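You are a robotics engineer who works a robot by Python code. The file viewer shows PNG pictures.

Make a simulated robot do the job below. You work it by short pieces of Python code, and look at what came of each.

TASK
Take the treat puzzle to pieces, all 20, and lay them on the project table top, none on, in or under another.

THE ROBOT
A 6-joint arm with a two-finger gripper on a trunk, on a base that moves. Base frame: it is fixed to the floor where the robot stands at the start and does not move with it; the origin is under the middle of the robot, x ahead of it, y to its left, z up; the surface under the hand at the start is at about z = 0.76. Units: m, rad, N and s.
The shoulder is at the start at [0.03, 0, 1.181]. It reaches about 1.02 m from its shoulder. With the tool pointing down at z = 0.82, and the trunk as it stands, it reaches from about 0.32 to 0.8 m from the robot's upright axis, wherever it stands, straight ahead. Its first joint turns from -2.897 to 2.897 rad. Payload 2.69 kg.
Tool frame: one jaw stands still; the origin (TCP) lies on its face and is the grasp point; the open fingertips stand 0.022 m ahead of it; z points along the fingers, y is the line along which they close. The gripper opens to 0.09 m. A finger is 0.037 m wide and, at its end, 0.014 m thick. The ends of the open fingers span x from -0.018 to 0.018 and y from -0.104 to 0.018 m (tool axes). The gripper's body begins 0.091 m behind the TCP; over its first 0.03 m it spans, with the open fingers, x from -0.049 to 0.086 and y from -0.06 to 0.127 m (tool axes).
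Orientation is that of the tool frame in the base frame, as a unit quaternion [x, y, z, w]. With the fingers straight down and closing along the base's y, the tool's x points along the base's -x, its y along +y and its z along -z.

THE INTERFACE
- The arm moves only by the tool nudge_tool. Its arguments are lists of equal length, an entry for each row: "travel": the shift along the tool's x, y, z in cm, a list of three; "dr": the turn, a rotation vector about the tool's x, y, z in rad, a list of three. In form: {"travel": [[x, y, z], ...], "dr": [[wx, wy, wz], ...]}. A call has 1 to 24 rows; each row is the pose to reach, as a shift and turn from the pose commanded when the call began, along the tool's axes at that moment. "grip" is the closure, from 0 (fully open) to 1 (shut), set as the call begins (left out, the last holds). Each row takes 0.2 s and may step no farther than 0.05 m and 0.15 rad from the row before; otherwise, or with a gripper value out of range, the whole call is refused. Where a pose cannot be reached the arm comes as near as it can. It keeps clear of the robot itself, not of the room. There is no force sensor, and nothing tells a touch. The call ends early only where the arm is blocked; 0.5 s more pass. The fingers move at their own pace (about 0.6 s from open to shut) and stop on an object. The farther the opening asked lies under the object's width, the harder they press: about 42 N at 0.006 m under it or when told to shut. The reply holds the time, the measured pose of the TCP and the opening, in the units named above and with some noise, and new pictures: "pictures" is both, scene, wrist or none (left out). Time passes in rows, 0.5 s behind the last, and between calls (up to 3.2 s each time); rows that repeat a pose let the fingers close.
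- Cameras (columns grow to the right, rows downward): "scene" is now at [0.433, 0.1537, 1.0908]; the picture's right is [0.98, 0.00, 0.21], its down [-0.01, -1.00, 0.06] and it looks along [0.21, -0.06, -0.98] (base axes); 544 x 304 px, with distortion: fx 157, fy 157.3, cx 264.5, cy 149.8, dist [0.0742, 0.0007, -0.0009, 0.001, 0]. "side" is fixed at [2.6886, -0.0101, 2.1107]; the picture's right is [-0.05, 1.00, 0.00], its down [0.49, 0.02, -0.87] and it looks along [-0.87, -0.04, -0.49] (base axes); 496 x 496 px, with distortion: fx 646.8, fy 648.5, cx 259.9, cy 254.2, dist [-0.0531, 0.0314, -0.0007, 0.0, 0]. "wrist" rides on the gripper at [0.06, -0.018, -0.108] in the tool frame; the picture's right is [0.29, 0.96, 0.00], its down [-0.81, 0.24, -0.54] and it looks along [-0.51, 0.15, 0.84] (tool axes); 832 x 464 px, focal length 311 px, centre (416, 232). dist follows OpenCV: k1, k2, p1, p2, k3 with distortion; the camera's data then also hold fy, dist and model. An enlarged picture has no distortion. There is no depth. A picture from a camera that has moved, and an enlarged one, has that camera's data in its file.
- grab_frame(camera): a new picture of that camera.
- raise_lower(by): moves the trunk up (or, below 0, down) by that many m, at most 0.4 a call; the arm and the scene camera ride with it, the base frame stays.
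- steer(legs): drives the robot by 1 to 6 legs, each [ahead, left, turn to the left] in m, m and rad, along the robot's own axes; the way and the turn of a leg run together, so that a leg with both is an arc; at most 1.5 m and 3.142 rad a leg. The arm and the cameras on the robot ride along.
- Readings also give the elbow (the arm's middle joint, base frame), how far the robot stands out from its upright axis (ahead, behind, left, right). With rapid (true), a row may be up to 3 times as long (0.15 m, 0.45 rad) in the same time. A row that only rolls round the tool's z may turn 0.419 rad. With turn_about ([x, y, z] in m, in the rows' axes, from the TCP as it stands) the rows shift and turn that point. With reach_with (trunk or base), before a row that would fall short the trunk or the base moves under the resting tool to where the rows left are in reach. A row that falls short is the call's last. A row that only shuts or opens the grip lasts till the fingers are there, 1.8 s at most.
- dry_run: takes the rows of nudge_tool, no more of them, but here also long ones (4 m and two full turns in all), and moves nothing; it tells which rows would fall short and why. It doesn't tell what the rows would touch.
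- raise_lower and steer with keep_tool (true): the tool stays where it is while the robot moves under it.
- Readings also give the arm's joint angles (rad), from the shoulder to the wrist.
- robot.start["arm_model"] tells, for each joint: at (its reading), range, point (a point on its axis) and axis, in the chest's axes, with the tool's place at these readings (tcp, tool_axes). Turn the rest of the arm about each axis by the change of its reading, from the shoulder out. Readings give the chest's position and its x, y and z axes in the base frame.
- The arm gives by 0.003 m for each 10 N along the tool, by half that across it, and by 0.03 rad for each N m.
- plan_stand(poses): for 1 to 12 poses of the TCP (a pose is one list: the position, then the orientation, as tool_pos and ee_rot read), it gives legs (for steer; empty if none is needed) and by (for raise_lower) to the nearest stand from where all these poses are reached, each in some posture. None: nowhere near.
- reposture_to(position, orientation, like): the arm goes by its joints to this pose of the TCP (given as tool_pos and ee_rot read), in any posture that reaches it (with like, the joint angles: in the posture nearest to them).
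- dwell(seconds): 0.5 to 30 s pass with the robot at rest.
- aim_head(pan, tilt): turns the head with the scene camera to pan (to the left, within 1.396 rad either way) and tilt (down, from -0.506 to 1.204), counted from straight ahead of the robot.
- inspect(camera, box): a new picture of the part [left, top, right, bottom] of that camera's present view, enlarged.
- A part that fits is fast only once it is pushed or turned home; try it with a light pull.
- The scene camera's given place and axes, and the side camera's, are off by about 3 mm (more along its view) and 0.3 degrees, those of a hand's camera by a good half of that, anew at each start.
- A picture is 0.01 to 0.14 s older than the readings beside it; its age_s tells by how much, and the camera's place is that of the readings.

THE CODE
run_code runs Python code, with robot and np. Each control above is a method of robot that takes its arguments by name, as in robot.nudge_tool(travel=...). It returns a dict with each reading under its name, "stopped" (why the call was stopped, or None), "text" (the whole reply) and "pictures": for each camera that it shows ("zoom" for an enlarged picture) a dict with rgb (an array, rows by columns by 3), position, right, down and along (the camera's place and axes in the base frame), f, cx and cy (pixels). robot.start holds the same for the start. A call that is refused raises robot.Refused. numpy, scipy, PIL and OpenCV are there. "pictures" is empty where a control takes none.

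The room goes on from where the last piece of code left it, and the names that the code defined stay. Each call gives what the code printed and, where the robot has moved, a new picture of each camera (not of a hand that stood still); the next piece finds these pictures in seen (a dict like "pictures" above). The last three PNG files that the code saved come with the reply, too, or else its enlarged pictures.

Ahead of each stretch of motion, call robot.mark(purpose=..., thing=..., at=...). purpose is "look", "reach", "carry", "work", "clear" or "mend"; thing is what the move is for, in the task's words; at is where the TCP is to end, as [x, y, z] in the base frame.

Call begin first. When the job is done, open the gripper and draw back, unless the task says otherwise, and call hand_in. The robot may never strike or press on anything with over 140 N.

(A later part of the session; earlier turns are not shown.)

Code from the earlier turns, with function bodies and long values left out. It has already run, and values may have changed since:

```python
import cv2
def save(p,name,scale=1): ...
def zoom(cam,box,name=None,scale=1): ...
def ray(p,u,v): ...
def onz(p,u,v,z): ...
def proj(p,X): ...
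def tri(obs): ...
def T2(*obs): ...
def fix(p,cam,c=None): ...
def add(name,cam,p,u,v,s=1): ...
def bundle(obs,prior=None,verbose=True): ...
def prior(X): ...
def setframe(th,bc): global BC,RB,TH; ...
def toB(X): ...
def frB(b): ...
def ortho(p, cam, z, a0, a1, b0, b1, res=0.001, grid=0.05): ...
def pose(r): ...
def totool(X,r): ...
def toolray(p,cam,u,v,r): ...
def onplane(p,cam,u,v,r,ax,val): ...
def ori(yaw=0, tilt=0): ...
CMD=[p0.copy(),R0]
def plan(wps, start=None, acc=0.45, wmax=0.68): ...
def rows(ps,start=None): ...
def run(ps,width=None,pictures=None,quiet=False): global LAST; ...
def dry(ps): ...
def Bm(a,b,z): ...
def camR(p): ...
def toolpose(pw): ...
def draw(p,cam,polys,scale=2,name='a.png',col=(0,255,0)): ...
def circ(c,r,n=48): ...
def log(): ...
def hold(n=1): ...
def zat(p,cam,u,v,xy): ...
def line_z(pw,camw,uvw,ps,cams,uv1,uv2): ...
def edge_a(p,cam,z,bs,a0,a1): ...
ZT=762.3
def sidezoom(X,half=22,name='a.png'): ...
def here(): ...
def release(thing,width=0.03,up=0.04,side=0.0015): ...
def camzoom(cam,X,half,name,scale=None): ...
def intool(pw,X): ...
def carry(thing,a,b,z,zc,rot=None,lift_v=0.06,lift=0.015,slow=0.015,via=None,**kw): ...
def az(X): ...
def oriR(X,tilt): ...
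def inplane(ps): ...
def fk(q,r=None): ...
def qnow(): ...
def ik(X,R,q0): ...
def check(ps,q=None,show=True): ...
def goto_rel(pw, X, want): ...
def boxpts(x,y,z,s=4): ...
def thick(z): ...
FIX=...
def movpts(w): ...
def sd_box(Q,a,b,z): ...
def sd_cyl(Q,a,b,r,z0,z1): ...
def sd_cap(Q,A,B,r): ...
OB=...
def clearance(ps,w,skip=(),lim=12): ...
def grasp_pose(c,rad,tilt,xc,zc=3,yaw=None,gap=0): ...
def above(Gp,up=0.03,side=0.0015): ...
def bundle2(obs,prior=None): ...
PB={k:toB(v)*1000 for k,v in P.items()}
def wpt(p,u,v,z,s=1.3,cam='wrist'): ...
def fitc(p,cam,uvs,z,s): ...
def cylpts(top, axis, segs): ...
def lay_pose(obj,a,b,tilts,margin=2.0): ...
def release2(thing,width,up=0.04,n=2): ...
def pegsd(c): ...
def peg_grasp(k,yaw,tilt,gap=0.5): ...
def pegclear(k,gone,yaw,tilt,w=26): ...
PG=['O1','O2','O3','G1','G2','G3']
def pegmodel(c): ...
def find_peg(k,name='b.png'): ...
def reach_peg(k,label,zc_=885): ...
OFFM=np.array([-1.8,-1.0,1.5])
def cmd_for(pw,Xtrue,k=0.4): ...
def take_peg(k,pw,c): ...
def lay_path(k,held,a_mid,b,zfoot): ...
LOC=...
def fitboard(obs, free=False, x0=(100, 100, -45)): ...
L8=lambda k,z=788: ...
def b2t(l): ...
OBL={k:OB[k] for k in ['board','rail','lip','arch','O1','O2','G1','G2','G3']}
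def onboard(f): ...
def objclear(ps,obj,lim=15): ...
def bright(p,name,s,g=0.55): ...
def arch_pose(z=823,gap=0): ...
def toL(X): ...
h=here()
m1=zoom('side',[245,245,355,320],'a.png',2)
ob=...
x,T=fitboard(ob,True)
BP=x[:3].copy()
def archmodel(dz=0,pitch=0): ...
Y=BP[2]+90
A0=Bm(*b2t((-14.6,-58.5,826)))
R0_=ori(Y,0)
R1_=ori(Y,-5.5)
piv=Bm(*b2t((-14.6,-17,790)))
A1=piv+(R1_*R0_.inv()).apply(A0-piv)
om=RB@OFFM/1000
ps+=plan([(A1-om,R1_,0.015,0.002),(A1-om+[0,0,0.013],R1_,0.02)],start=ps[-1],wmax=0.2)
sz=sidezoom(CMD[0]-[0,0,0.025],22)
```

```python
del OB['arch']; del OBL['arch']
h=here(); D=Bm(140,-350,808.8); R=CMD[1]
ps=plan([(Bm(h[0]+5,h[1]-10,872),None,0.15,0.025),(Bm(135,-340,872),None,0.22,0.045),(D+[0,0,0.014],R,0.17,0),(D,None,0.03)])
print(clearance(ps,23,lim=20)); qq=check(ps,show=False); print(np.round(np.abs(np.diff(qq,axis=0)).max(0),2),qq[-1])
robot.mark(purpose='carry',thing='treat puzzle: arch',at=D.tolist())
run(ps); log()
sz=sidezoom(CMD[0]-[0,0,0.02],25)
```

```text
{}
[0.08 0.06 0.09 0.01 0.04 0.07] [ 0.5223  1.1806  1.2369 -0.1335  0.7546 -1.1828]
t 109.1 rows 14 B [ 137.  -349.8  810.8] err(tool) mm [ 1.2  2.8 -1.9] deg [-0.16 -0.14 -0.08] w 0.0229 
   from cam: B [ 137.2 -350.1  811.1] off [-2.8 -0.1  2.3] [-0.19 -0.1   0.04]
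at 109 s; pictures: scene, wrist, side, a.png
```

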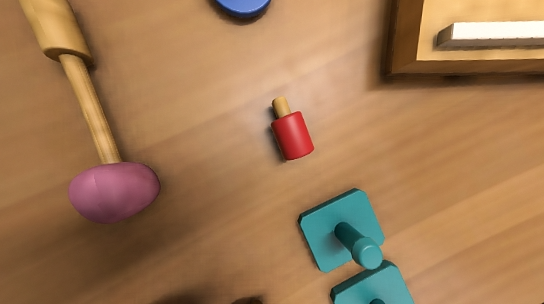

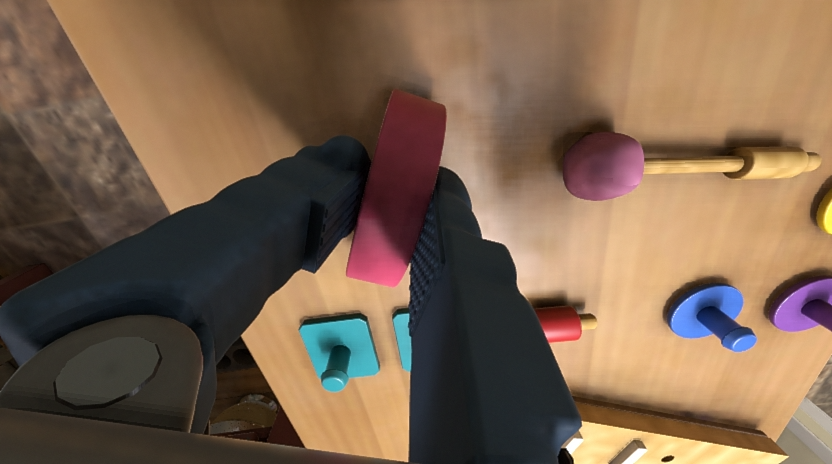

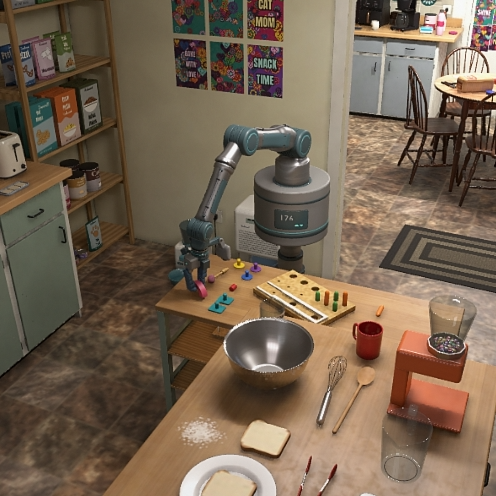

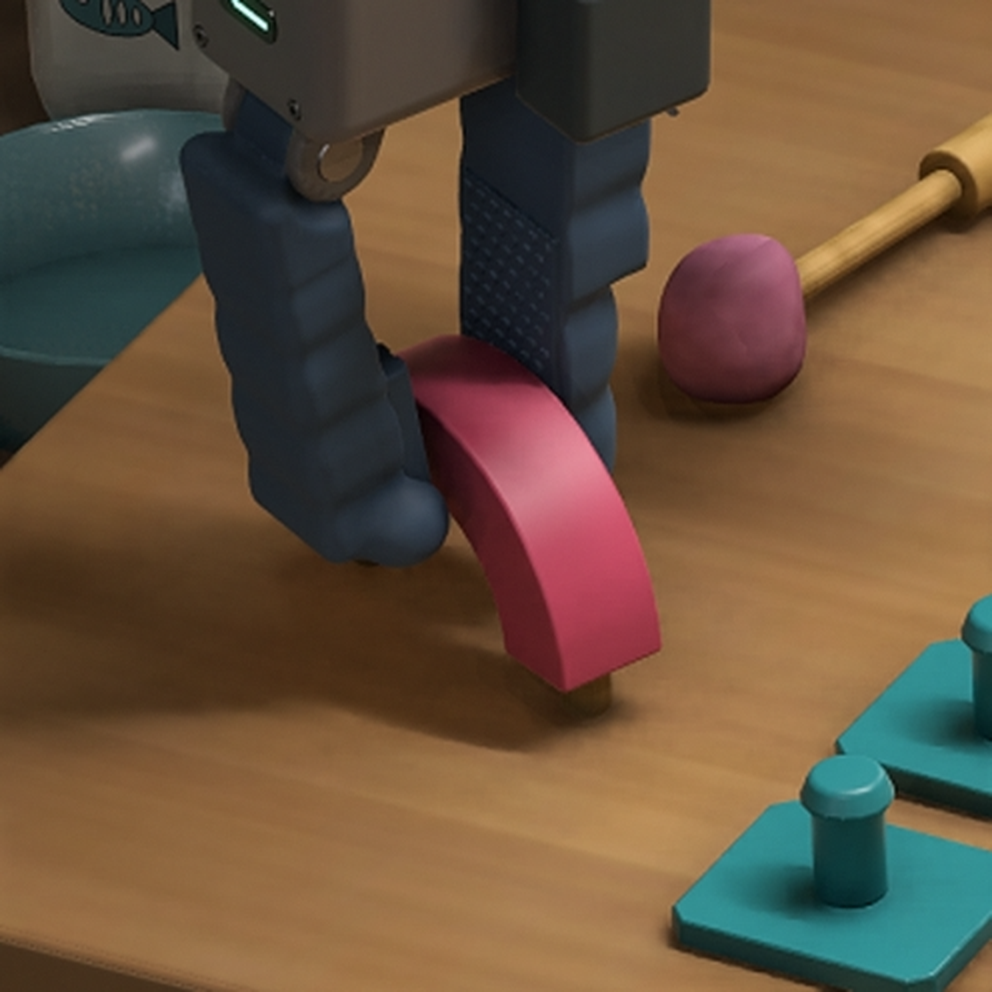

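```python
c=CMD[0].copy(); yv=CMD[1].apply([0,1,0]); end=c+yv*0.004+[0,0,0.045]
robot.mark(purpose='clear',thing='treat puzzle: arch',at=end.tolist())
r=run(hold(2)+plan([(c+yv*0.004+[0,0,0.002],None,0.02,0.002),(end,None,0.12)]),width=0.034,pictures='wrist'); save(r['pictures']['wrist'],'c.png')
OB['archl']=lambda Q:sd_cap(Q,(135,-385,795),(160,-325,795),35)
PT_={k:PB[k][2] for k in PG}; PT_['O2']=852.5; PT_['G2']=827.5
def pegpos(k): return b2t((*LOC[k],PT_[k]))
def peg_grasp(k,tilt,c=None,gap=0.5):
    c=pegpos(k) if c is None else c
    t=np.radians(abs(tilt)); zc=c[2]-(27 if k[0]=='O' else 12.5)
    xc=min(5,((zc-790.5)-19*np.cos(t))/max(np.sin(t),1e-3)-18)
    R=ori(BP[2],tilt); return (Bm(c[0],c[1],zc)-R.apply(np.array([xc,-7.5-gap,3])/1000),R),xc,zc
def reach_peg(k,label,tilt,zc_=885):
    Gp,xc,zc=peg_grasp(k,tilt); hv=Gp[0]+Gp[1].apply([0,0.002,0]); hv[2]=Bm(0,0,PT_[k]+32)[2]; hv=hv-RB@OFFM/1000; h=here(); hb=toB(hv)*1000
    ps=plan([(Bm(h[0]+0.15*(hb[0]-h[0]),h[1]+0.15*(hb[1]-h[1]),max(zc_,h[2]+5)),None,0.2,0.04),(Bm(hb[0],hb[1],max(zc_,hb[2]+15)),Gp[1],0.23,0.03),(hv,None,0.1)])
    cl=clearance(ps,27,lim=10); qq=check(ps,show=False); print(cl,'max dq',np.round(np.abs(np.diff(qq,axis=0)).max(0),2),np.round(qq[-1],2),'at grip',clearance([Gp],27,skip=[k],lim=10))
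    assert (not cl or min(cl.values())>3) and qq[:,2].min()>0.3
    robot.mark(purpose='reach',thing='treat puzzle: '+label,at=Gp[0].tolist())
    run(ps,width=0.027); log()
    PB[k]=pegpos(k)
    return find_peg(k)
print({k:np.round(pegpos(k)) for k in PG})
pw,c=reach_peg('G3','first green peg',-18,890)
sz=sidezoom(Bm(*c),30)
```

```text
t 110.9 rows 6 B [ 135.7 -349.5  855.1] err(tool) mm [ 1.5  0.1 -1.2] deg [-0.16 -0.14 -0.08] w 0.034 
{'O1': array([ 23., 196., 848.]), 'O2': array([ 51., 134., 852.]), 'O3': array([-15., 117., 848.]), 'G1': array([ 70., 174., 826.]), 'G2': array([  4., 156., 828.]), 'G3': array([ 33.,  95., 826.])}
{'fix-archl': 8.4, 'fix-O2': 9.3} max dq [0.06 0.03 0.03 0.05 0.04 0.17] [-0.09  1.15  1.17  0.28  1.03  0.73] at grip {'fix-board': 2.5, 'fix-O2': 8.0}
t 115.1 rows 16 B [ 37.9 104.5 857.5] err(tool) mm [ 0.2 -0.4 -0.9] deg [-0.19 -0.02  0.12] w 0.0268 
   from cam: B [ 38.3 103.6 858.1] off [ 0.3 -1.4  1.5] [-0.14 -0.16  0.18]
   peg G3 moved by [-0.35 -0.35]
at 115 s; pictures: scene, wrist, side, c.png, b.png, a.png
```

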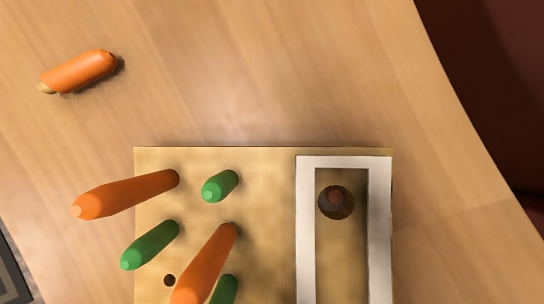

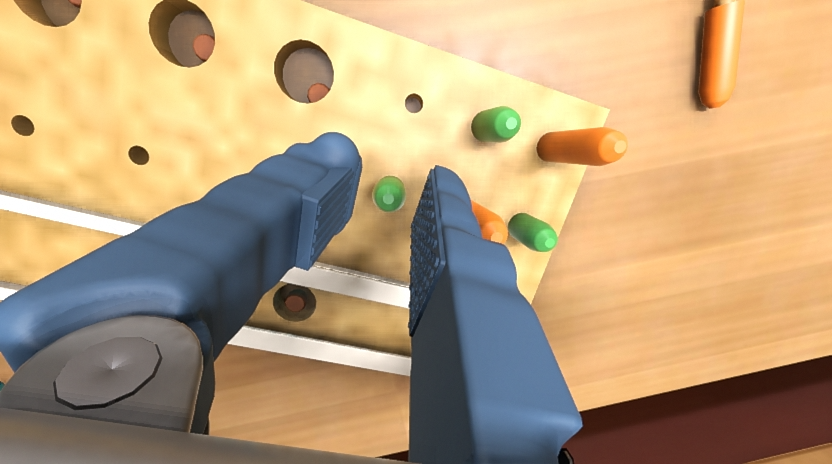

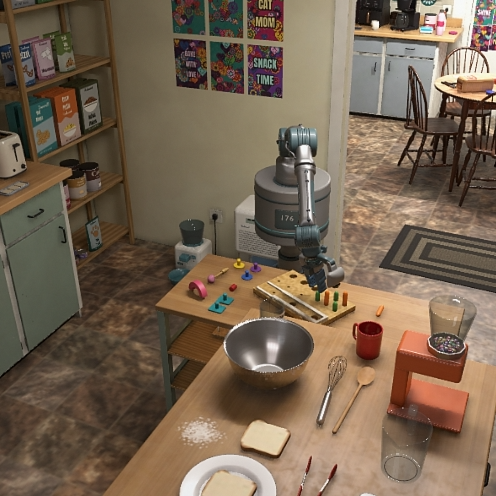

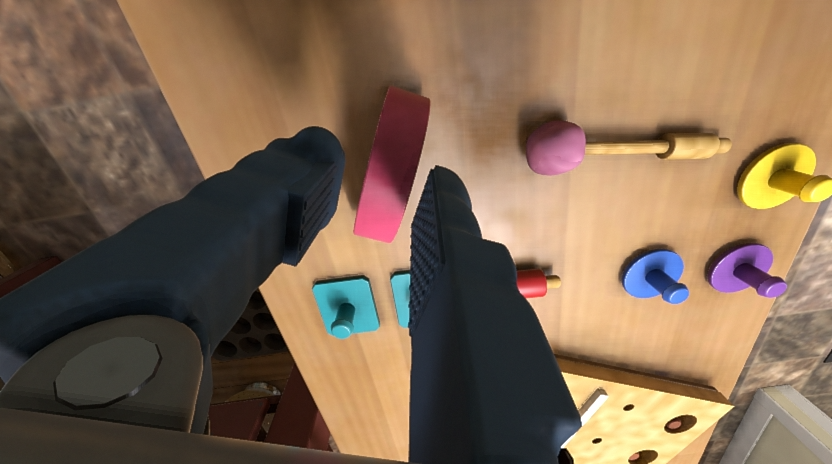

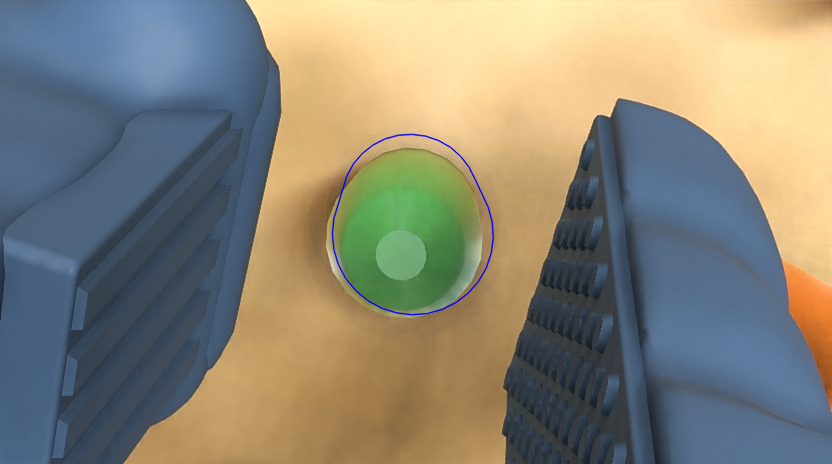

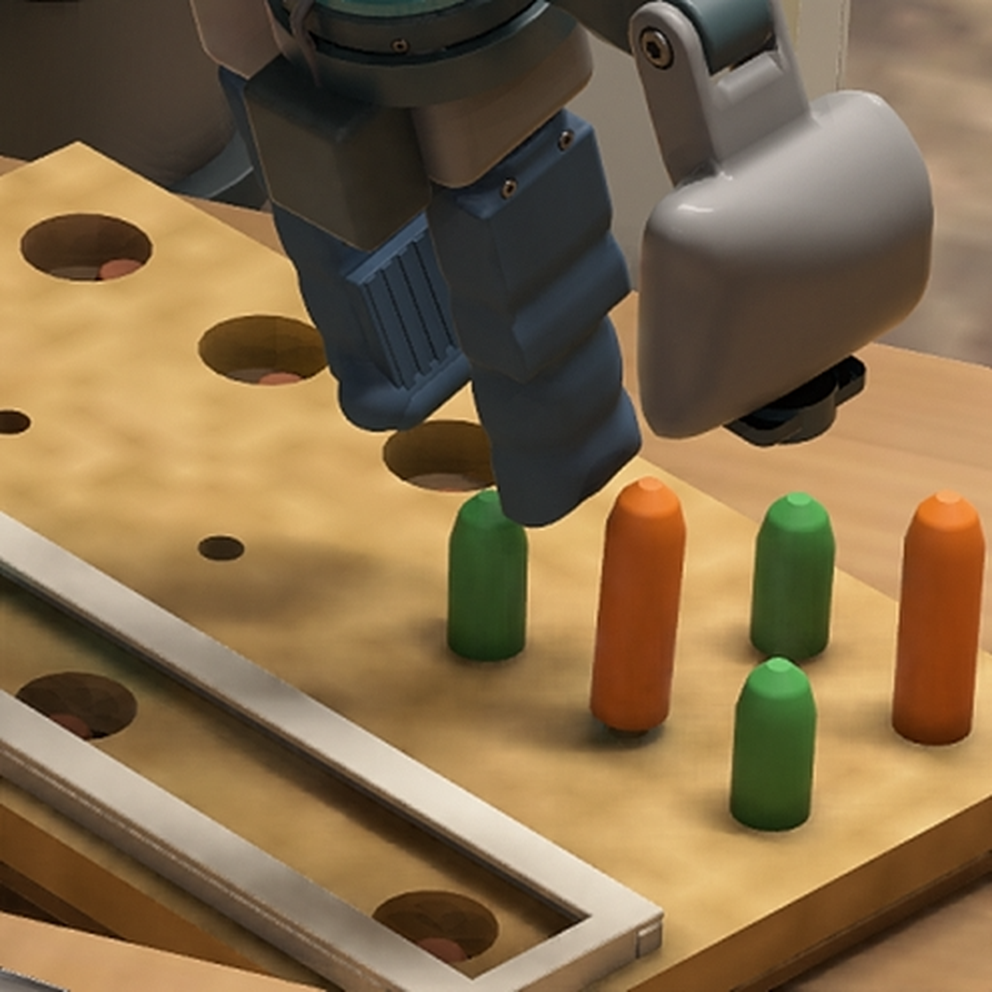

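```python
def pull_peg(k,label,pw,uv,tilt,w=0.0165,lift=0.019):
    c=toB(wpt(pw,*uv,PT_[k],1))*1000; print('   top',c-pegpos(k))
    Gp,xc,zc=peg_grasp(k,tilt,c,gap=1.0)
    run(plan([(cmd_for(pw,Gp[0]),Gp[1],0.08)])); log()
    r=run(hold(1),width=w); pt,Rt=log()
    top=Rt.inv().apply(Bm(*c)-pt)*1000; top[1]=-8; ax=Rt.inv().apply([0,0,-1]); ax[1]=0; L=60 if k[0]=='O' else 38
    e=CMD[0]+[0,0,lift]
    robot.mark(purpose='work',thing='treat puzzle: '+label,at=e.tolist())
    run(plan([(e,None,0.025)])); log()
    sidezoom(Bm(c[0],c[1],800),30); camzoom('wrist',Bm(c[0],c[1],c[2]+10),110,'b.png')
    return top,ax,cylpts(top,ax,[(0,3.3),(10,9),(L,9),(L,5),(L+11.5,5),(L+13,3.5)]),L
held=pull_peg('G3','first green peg',pw,(401,255),-18)
```

```text
top [-0.0622 -1.8365  0.    ]
t 116.4 rows 4 B [ 37.1 100.7 816.4] err(tool) mm [-0.6 -0.8 -1.2] deg [-0.5  -0.15  0.18] w 0.0268 
   from cam: B [ 36.5 101.8 817.3] off [-0.1 -0.1  1.8] [-0.38 -0.09  0.16]
t 117.0 rows 1 B [ 35.8 101.2 815.5] err(tool) mm [ 0.4 -0.9  0.1] deg [-0.54 -0.25  0.17] w 0.0174 
   from cam: B [ 36.1 101.1 816.9] off [-0.5 -0.9  1.4] [-0.5  -0.23  0.09]
t 118.2 rows 4 B [ 35.  101.6 836.3] err(tool) mm [ 1.7 -1.  -1.4] deg [-0.34 -0.08  0.1 ] w 0.016 
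   from cam: B [ 35.7 100.3 836.2] off [-0.9 -1.6  1.7] [-0.39 -0.08  0.15]
at 118 s; pictures: scene, wrist, side, a.png, b.png
```

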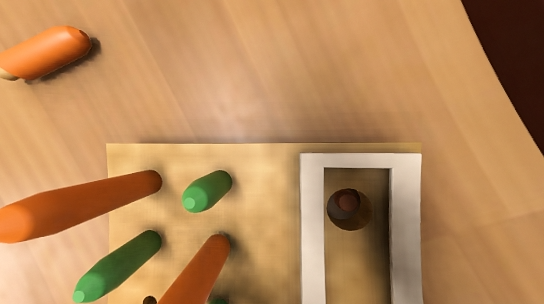

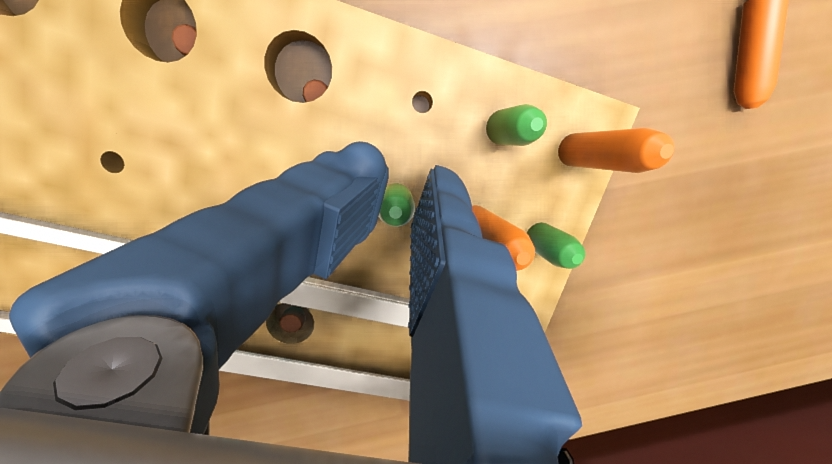

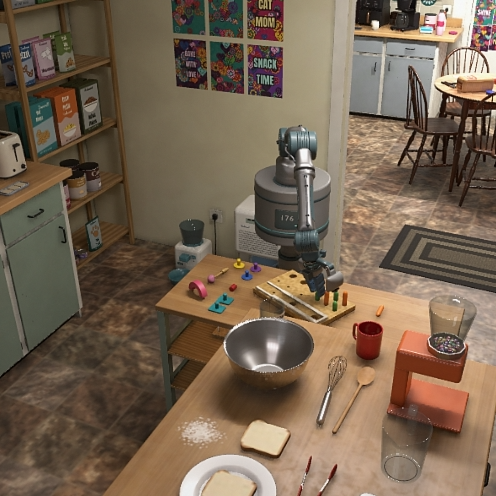

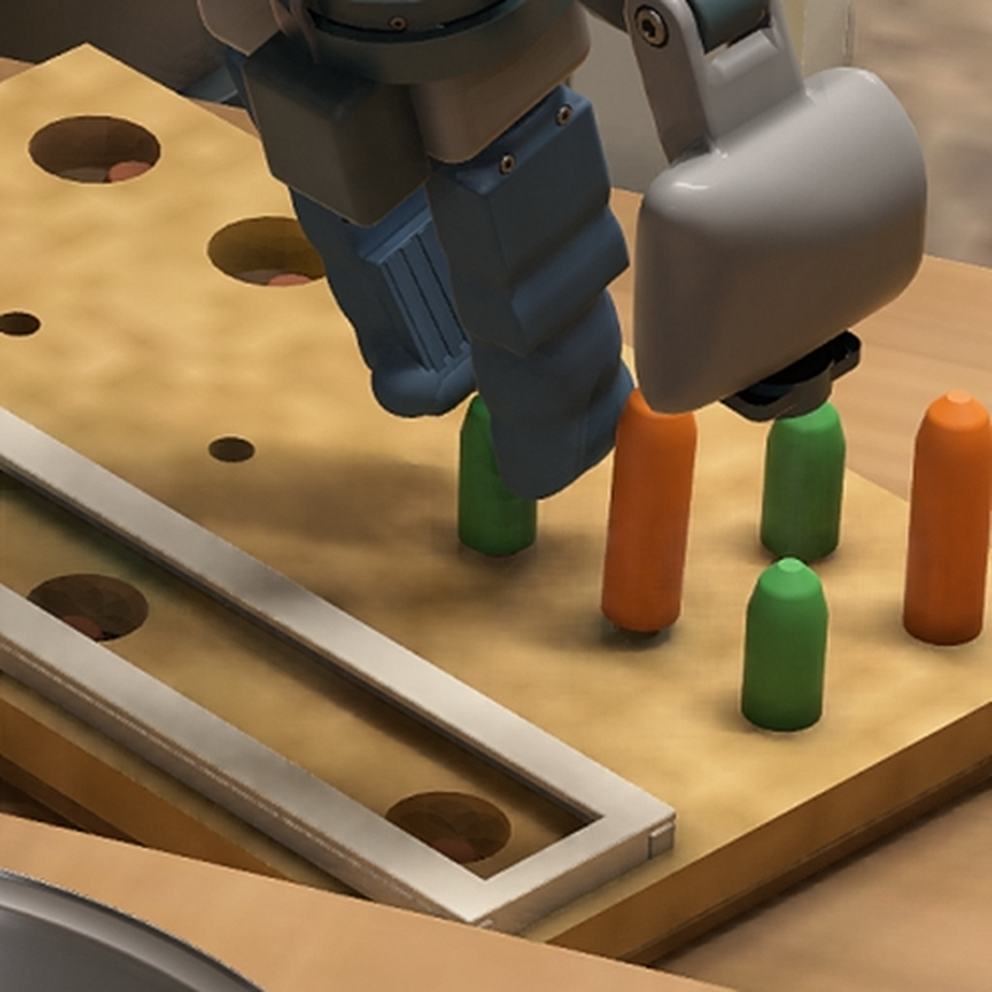

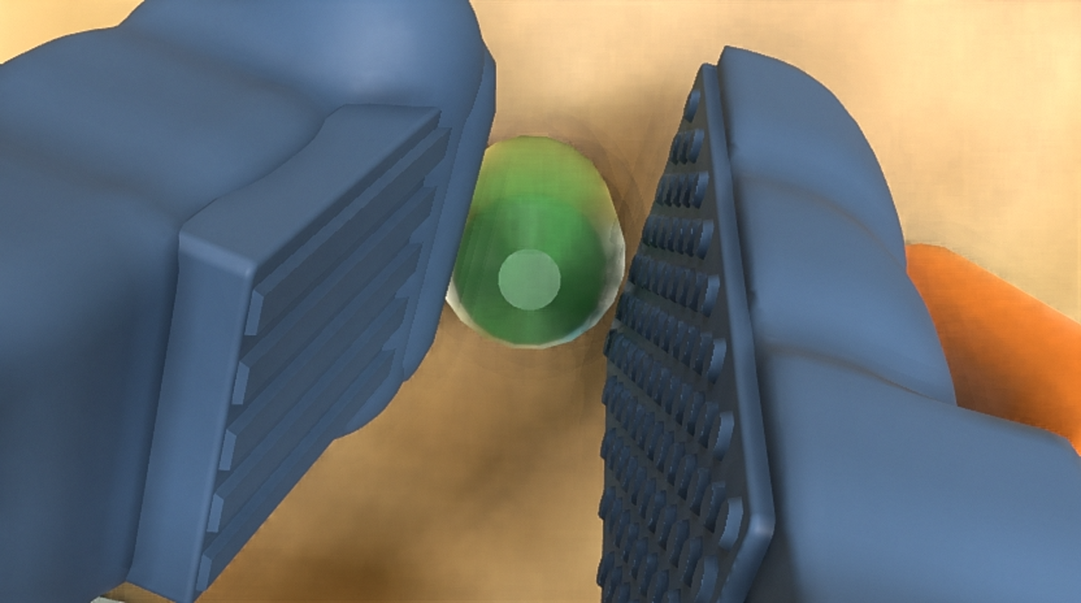

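```python
c=toB(wpt(pw,401,255,826,1))*1000; c[2]=827.4
R=ori(BP[2],-9); Xt=Bm(c[0],c[1],809.8)-R.apply(np.array([-4,-8.6,3])/1000)
print(toB(Xt)*1000,clearance([(Xt,R)],24,skip=['G3']))
robot.mark(purpose='mend',thing='treat puzzle: first green peg',at=Xt.tolist())
off=np.array([-0.7,-1.1,1.6])
run(hold(1)+plan([(Xt-RB@off/1000,R,0.05)]),width=0.024); log()
r=run(hold(1),width=0.013); pt,Rt=log()
box=[290,270,355,335]
sA0=zoom('side',box)
top=Rt.inv().apply(Bm(*c)-pt)*1000; top[1]=-8; ax=Rt.inv().apply([0,0,-1]); ax[1]=0; L=38
held=(top,ax,cylpts(top,ax,[(0,3.3),(10,9),(L,9),(L,5),(L+11.5,5),(L+13,3.5)]),L)
e=CMD[0]+[0,0,0.008]
robot.mark(purpose='work',thing='treat puzzle: first green peg',at=e.tolist())
run(plan([(e,None,0.02)])); log()
sA1=zoom('side',box)
def cmp(p0,p1,name='a.png'):
    g0=cv2.cvtColor(p0['rgb'],cv2.COLOR_RGB2GRAY); g1=cv2.cvtColor(p1['rgb'],cv2.COLOR_RGB2GRAY); save(np.dstack([g1,g0,g0]),name,2)
cmp(sA0,sA1,'a.png'); save(sA1,'b.png',2)
```

```text
[ 33.1317 101.9971 813.3888] {'fix-board': 0.8, 'fix-O2': 8.1, 'mov-board': 9.8}
t 119.7 rows 4 B [ 33.2 103.4 813.3] err(tool) mm [ 0.9  0.  -1.4] deg [-0.16 -0.07  0.04] w 0.024 
   from cam: B [ 32.1 101.1 812.9] off [-1.7 -2.   1.1] [ 0.09 -0.13  0.23]
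t 120.2 rows 1 B [ 32.8 103.7 812.9] err(tool) mm [ 1.4  0.1 -0.9] deg [-0.16 -0.07  0.04] w 0.0166 
   from cam: B [ 31.7 101.4 812.5] off [-2.1 -1.7  0.7] [ 0.17 -0.12  0.22]
t 121.2 rows 3 B [ 31.5 102.2 821.1] err(tool) mm [ 1.9 -1.8 -1. ] deg [ 0.04 -0.16  0.21] w 0.0166 
   from cam: B [ 31.5 103.  822.7] off [-2.3 -0.1  2.9] [ 0.1  -0.04  0.26]
at 121 s; pictures: scene, wrist, side, a.png, b.png
```

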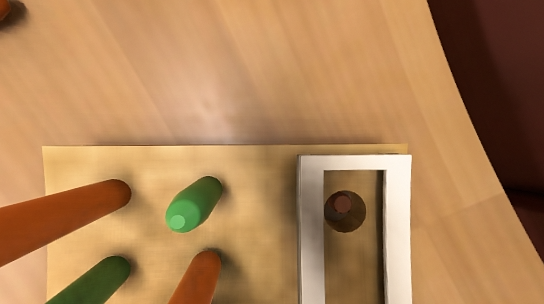

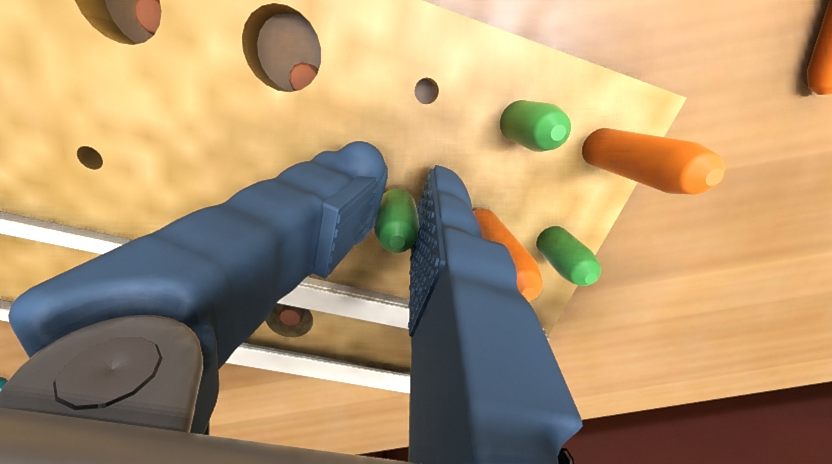

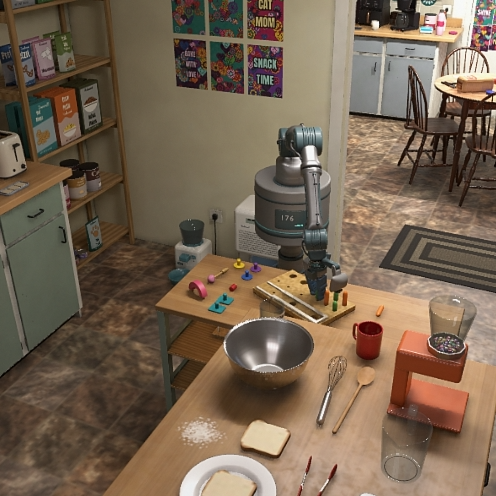

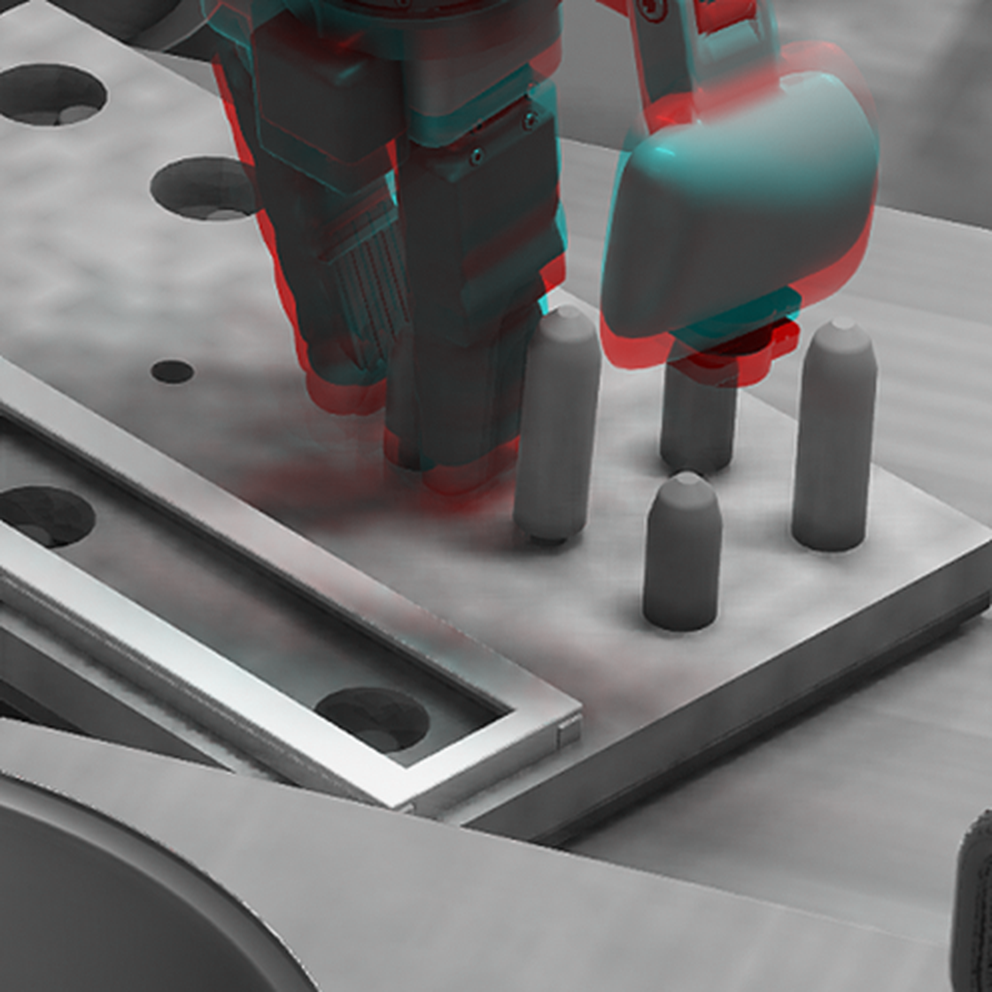

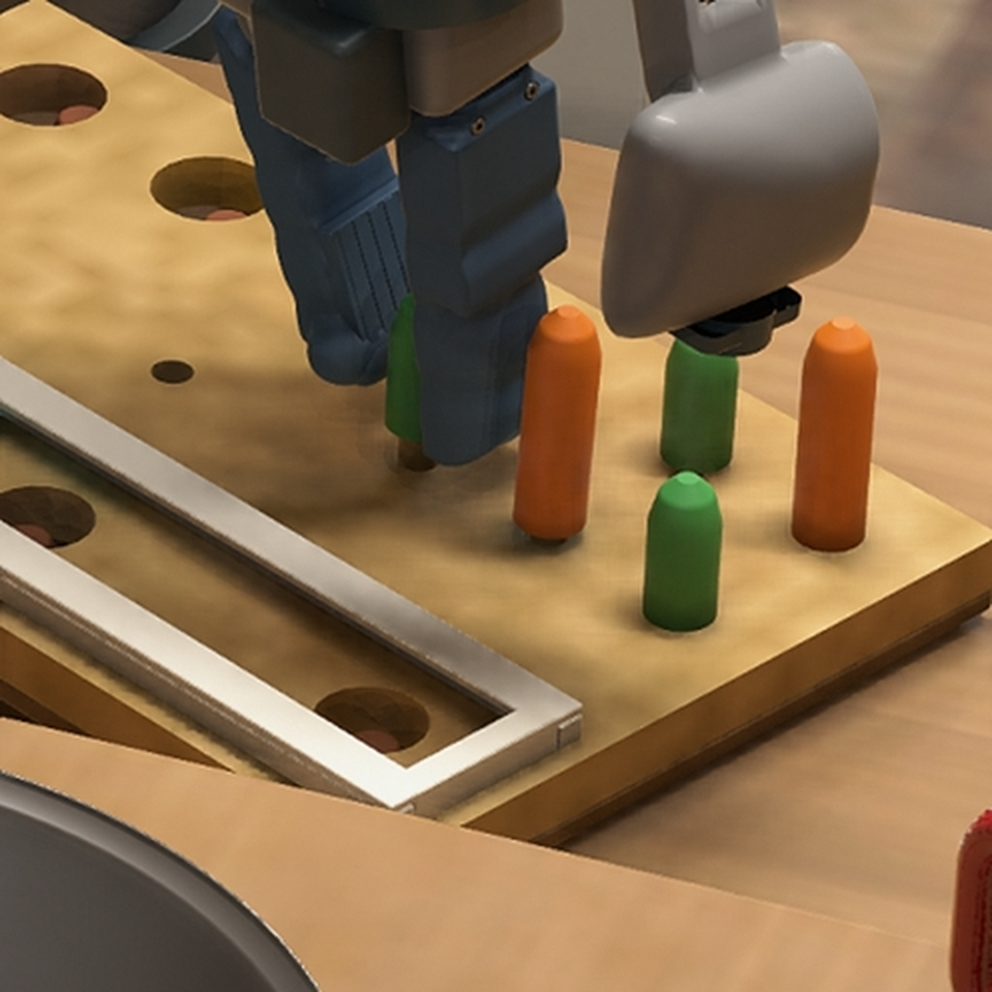

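```python
def lay_path(k,held,a_mid,b_mid,yaw,zfoot,tmax=52,slow=8):
    top,ax,obj,L=held
    for t in np.arange(10,tmax+1,1.):
        R=ori(yaw,t); lo=R.apply(obj)[:,2].min(); lf=R.apply(FIX)[:,2].min()
        if lf-lo<1.5: break
        best=(t,lo)
    t,lo=best; R=ori(yaw,t); u=np.array([np.cos(np.radians(yaw)),np.sin(np.radians(yaw))])
    foot=RB.T@R.apply(top+ax*(L+13)); xy=np.array([a_mid,b_mid])+u*(L+13)/2-foot[:2]-OFFM[:2]
    D=Bm(xy[0],xy[1],ZT-lo-OFFM[2]+0.3); db=toB(D)*1000; h=here()
    f0=h[2]+CMD[1].apply(top+ax*(L+13))[2]; zc_=h[2]+max(zfoot-f0,20)
    ps=plan([(Bm(h[0],h[1],h[2]+slow),CMD[1],0.03,0),(Bm(h[0],h[1],zc_+10),None,0.2,0.018),(Bm(db[0]-0.12*(db[0]-h[0]),db[1]-0.12*(db[1]-h[1]),max(zc_-15,845)),None,0.22,0.05),(D+[0,0,0.014],R,0.17,0),(D,None,0.035)])
    OB.pop(k,None)
    cl=clearance(ps[2:],17,lim=12); qq=check(ps,show=False); oc=objclear(ps[4:],obj)
    print('tilt',t,'rows',len(ps),cl,'peg clear',oc,'max dq',np.round(np.abs(np.diff(qq,axis=0)).max(0),2),np.round(qq[-1],2),'min elbow',qq[:,2].min().round(2))
    ok=all(v>5 for n,v in cl.items() if n not in('fix-table',)) and all(v>5 for v in oc.values()) and qq[:,2].min()>0.3 and np.abs(np.diff(qq,axis=0)).max()<0.45
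    A=np.r_[np.array([a_mid,b_mid])-u*(L+13-18)/2,771]; B_=np.r_[np.array([a_mid,b_mid])+u*(L+13-18)/2,771]
    return ps,D,ok,(lambda Q:sd_cap(Q,A,B_,9.2))
ps,D,ok,sdl=lay_path('G3',held,-15,400,25,862)
if ok:
    robot.mark(purpose='carry',thing='treat puzzle: first green peg',at=D.tolist())
    run(ps); log(); OB['G3l']=sdl
    sz=sidezoom(Bm(30,280,790),50)
```

```text
tilt 25.0 rows 16 {'fix-table': 0.6, 'mov-table': 11.5} peg clear {} max dq [0.07 0.08 0.08 0.07 0.04 0.03] [-0.6   1.39  0.87 -0.44  0.54  0.88] min elbow 0.87
t 124.8 rows 16 B [-16.1 410.7 791.1] err(tool) mm [-0.1  2.  -0.6] deg [-0.07 -0.07 -0.12] w 0.0166 
   from cam: B [-17.  409.7 792.5] off [-1.8  0.8  2. ] [ 0.06 -0.02 -0.  ]
at 125 s; pictures: scene, wrist, side, a.png
```

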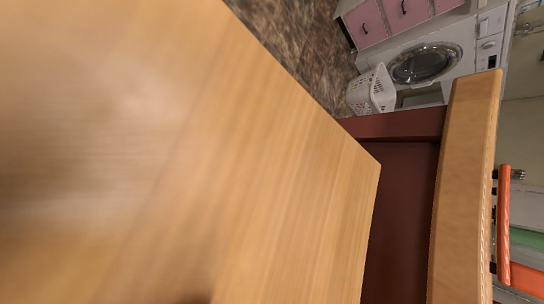

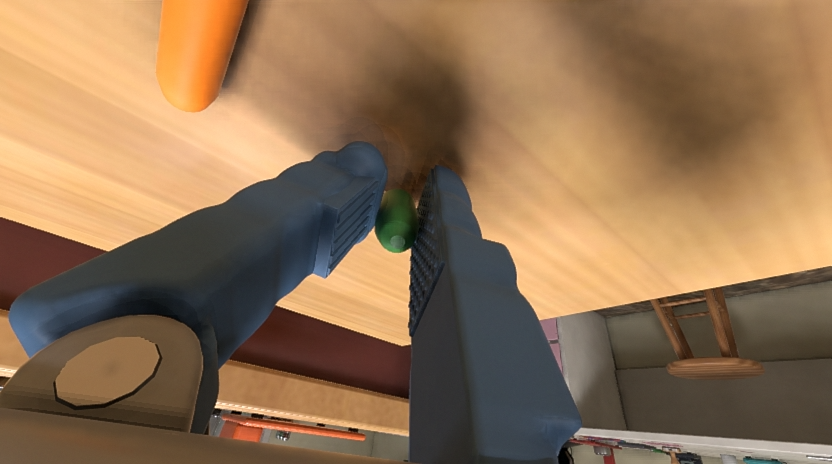

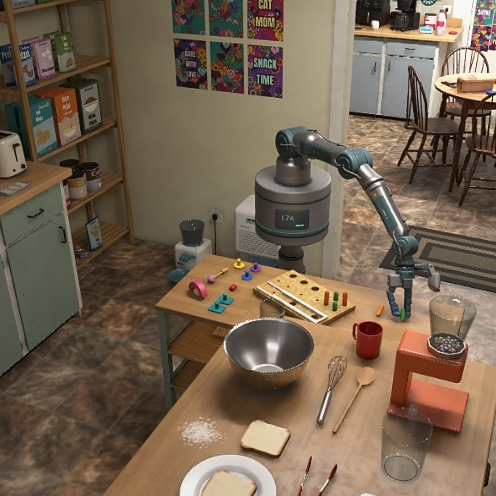

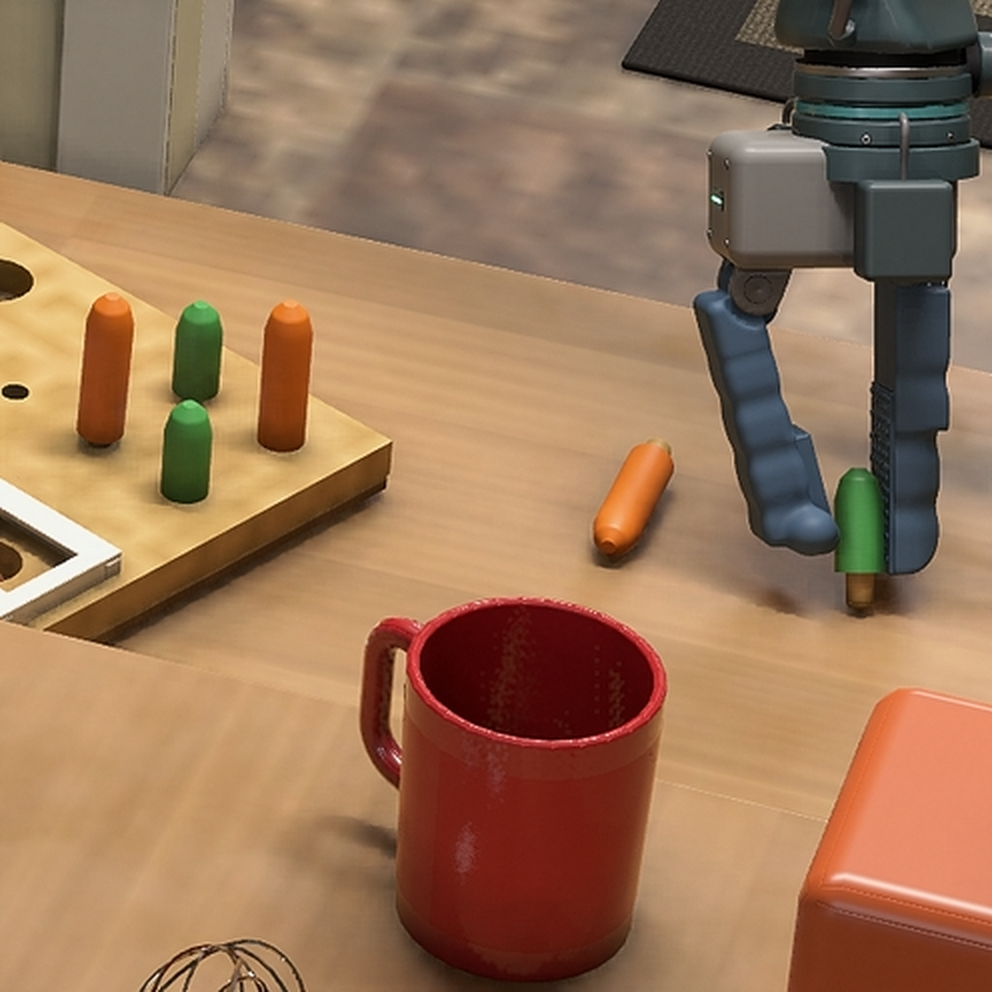

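```python
save(release2('treat puzzle: first green peg',0.025,n=3),'c.png')
def peg_grasp(k,tilt,c=None,gap=0.5):
    c=pegpos(k) if c is None else c
    t=np.radians(abs(tilt)); zc=c[2]-(28 if k[0]=='O' else 16)
    xc=min(5,((zc-789.3)-19*np.cos(t))/max(np.sin(t),1e-3)-18)
    R=ori(BP[2],tilt); return (Bm(c[0],c[1],zc)-R.apply(np.array([xc,-7.5-gap,3])/1000),R),xc,zc
pw,c=reach_peg('O2','second orange peg',-16,893)
sz=sidezoom(Bm(30,280,790),50)
```

```text
t 126.8 rows 7 B [-17.1 410.9 831.4] err(tool) mm [ 0.5  0.6 -1.3] deg [-0.05  0.15 -0.01] w 0.0252 
{} max dq [0.07 0.05 0.03 0.11 0.08 0.03] [-0.12  1.19  1.    0.25  1.13  0.8 ] at grip {'fix-G1': 10.0}
t 129.4 rows 11 B [ 61.7 140.5 883.9] err(tool) mm [ 0.3 -1.7 -0.8] deg [-0.09  0.06 -0.11] w 0.0273 
   from cam: B [ 61.  141.  884.3] off [-1.4 -1.   1.3] [ 0.01  0.15 -0.03]
   peg O2 moved by [-0.15  0.65]
at 129 s; pictures: scene, wrist, side, c.png, b.png, a.png
```

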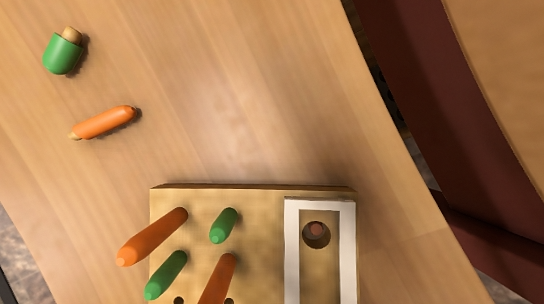

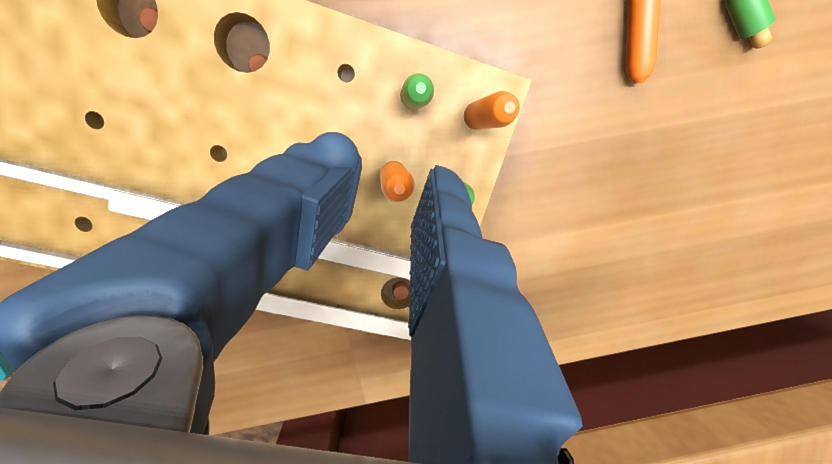

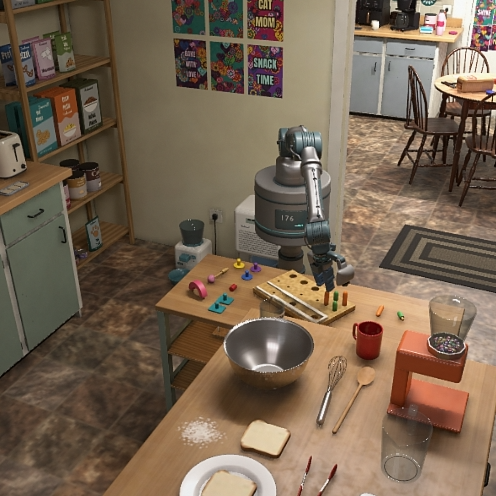

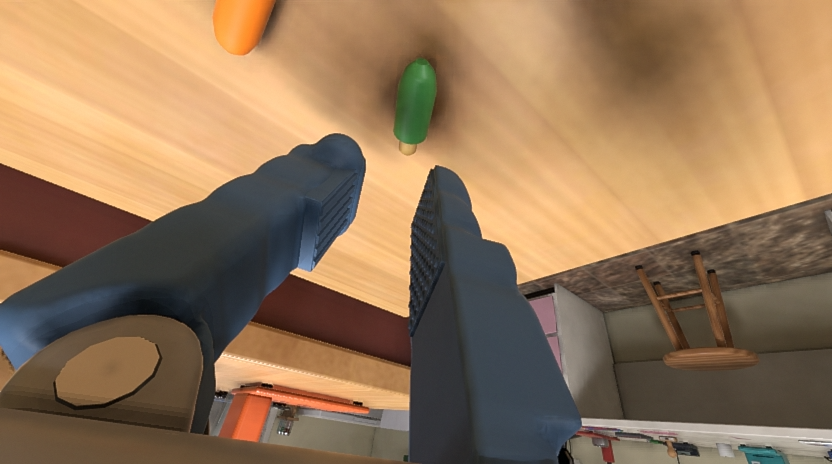

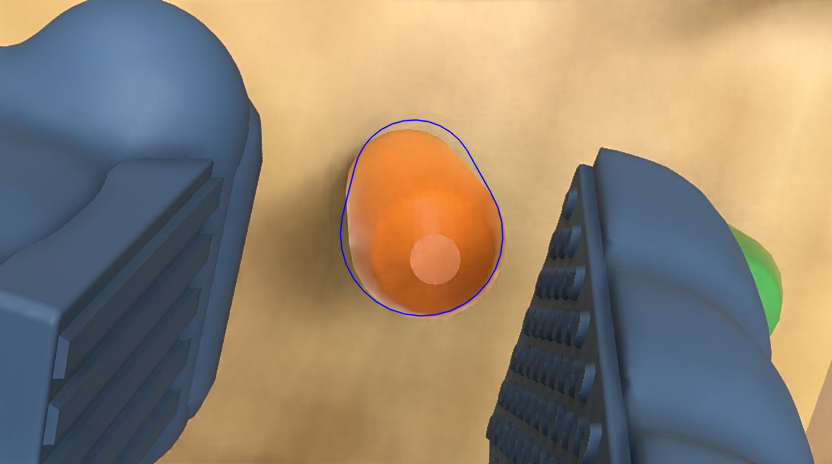

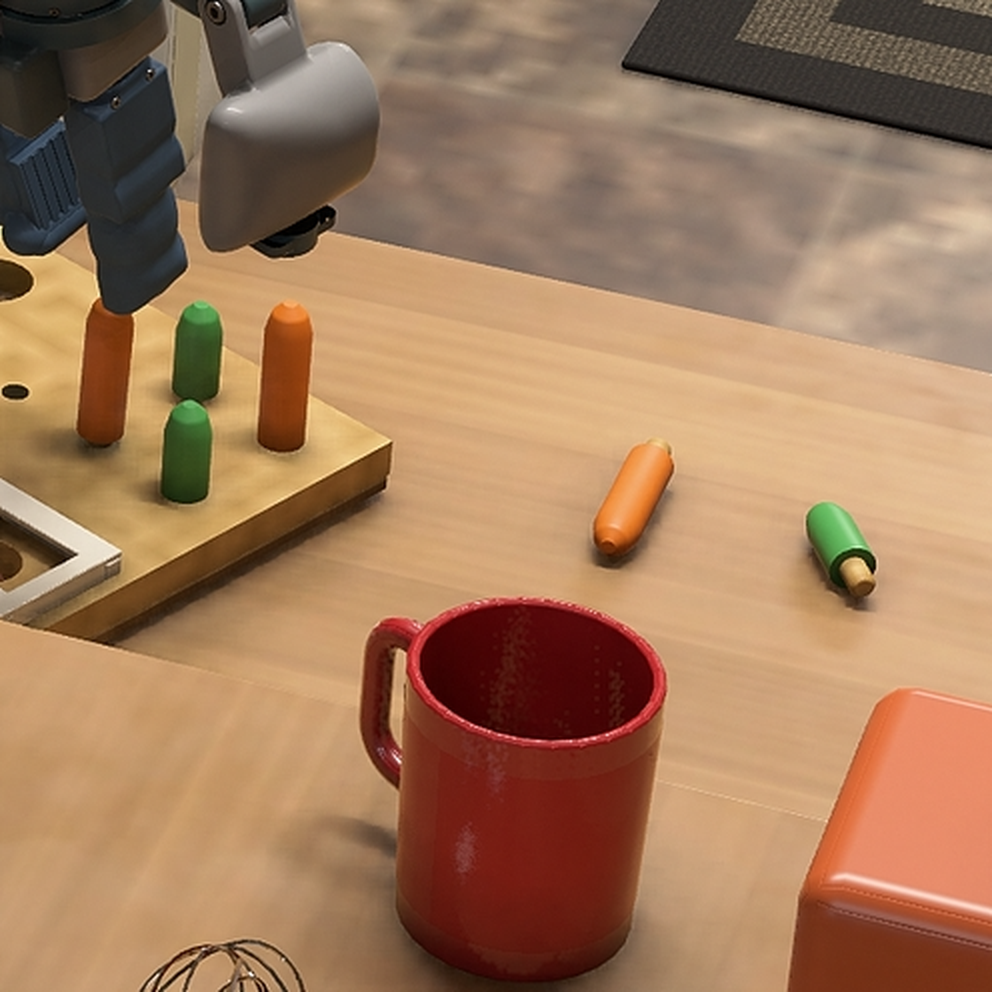

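```python
BOX=[245,255,365,335]
def board_shift(p0,p1):
    out=[]
    for l in [(-105,169,785),(60,160,795),(105,-170,785),(-105,-170,788)]:
        u,v=np.round(proj(fix(p0,'side'),Bm(*b2t(l)))).astype(int); H,W=p0['rgb'].shape[:2]
        u=int(np.clip(u,34,W-35)); v=int(np.clip(v,44,H-45))
        g0=cv2.cvtColor(p0['rgb'],cv2.COLOR_RGB2GRAY)[v-18:v+18,u-22:u+22]; g1=cv2.cvtColor(p1['rgb'],cv2.COLOR_RGB2GRAY)[v-44:v+44,u-34:u+34]
        m=cv2.matchTemplate(g1,g0,cv2.TM_CCOEFF_NORMED); _,mx,_,lc=cv2.minMaxLoc(m); out.append((lc[0]-12,lc[1]-26,round(mx,2)))
    return out
def pull_peg(k,label,pw,uv,tilt,w=0.013,lift=0.010,lean=0):
    c=toB(wpt(pw,*uv,PT_[k],1))*1000; print('   top',c-pegpos(k))
    cc=c.copy(); cc[:2]=c[:2]*(1-lean)+lean*pegpos(k)[:2]
    Gp,xc,zc=peg_grasp(k,tilt,cc,gap=0.8)
    run(plan([(cmd_for(pw,Gp[0]),Gp[1],0.08)])); log()
    r=run(hold(1),width=w); pt,Rt=log(); assert 0.014<r['grip_width']<0.02
    top=Rt.inv().apply(Bm(*cc)-pt)*1000; top[1]=-8; ax=Rt.inv().apply([0,0,-1]); ax[1]=0; L=60 if k[0]=='O' else 38
    s0=zoom('side',BOX); e=CMD[0]+[0,0,lift]
    robot.mark(purpose='work',thing='treat puzzle: '+label,at=e.tolist())
    run(plan([(e,None,0.022)])); log()
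    s1=zoom('side',BOX); sh=board_shift(s0,s1); print('   board shift px',sh); cmp(s0,s1,'b.png'); sidezoom(Bm(c[0],c[1],800),25,'c.png')
    stay=all(abs(a)<=2 and abs(b)<=2 for a,b,m in sh if m>0.8) and sum(m>0.8 for a,b,m in sh)>=3
    return (top,ax,cylpts(top,ax,[(0,3.3),(10,9),(L,9),(L,5),(L+11.5,5),(L+13,3.5)]),L),stay
def lay_peg(k,label,held,a,b,yaw,zfoot,tmax=50):
    ps,D,ok,sdl=lay_path(k,held,a,b,yaw,zfoot,tmax)
    if not ok: print('not run'); return False
    robot.mark(purpose='carry',thing='treat puzzle: '+label,at=D.tolist())
    run(ps); log(); OB[k+'l']=sdl; sidezoom(Bm(60,280,790),50); return True
held,stay=pull_peg('O2','second orange peg',pw,(435,259),-16,lean=0.4,lift=0.011)
if stay: lay_peg('O2','second orange peg',held,85,400,22,862,45)
```

```text
top [1.0108 1.6454 0.    ]
t 130.9 rows 5 B [ 60.2 140.8 826.9] err(tool) mm [ 2.1 -1.4 -1.8] deg [-0.07  0.06 -0.26] w 0.0273 
   from cam: B [ 60.3 139.5 827.9] off [-1.8 -1.9  3.3] [-0.01  0.05 -0.12]
t 131.7 rows 1 B [ 60.9 139.  825.1] err(tool) mm [ 0.3 -2.7 -0.4] deg [ 0.73  0.22 -0.1 ] w 0.0166 
   from cam: B [ 58.9 138.2 826.2] off [-3.3 -3.3  1.6] [ 0.67  0.24 -0.06]
t 132.6 rows 3 B [ 60.7 140.7 836.2] err(tool) mm [ 1.2 -1.3 -0.3] deg [ 0.1   0.23 -0.08] w 0.0166 
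   from cam: B [ 59.8 141.4 836.3] off [-2.3 -0.1  0.7] [0.2  0.07 0.01]
   board shift px [(0, 0, 1.0), (0, 0, 1.0), (0, 0, 1.0), (0, 0, 1.0)]
tilt 45.0 rows 16 {'fix-table': 1.2, 'mov-table': 10.8} peg clear {} max dq [0.06 0.1  0.1  0.23 0.09 0.16] [-0.55  1.51  0.76 -1.17  0.4   1.54] min elbow 0.76
t 136.9 rows 16 B [ 80.9 406.6 793.2] err(tool) mm [-0.1 -0.6 -1.9] deg [0.12 0.08 0.08] w 0.0166 
   from cam: B [ 79.2 407.5 793.9] off [-2.7 -0.2  2.1] [0.04 0.15 0.21]
at 137 s; pictures: scene, wrist, side, b.png, c.png, a.png
```

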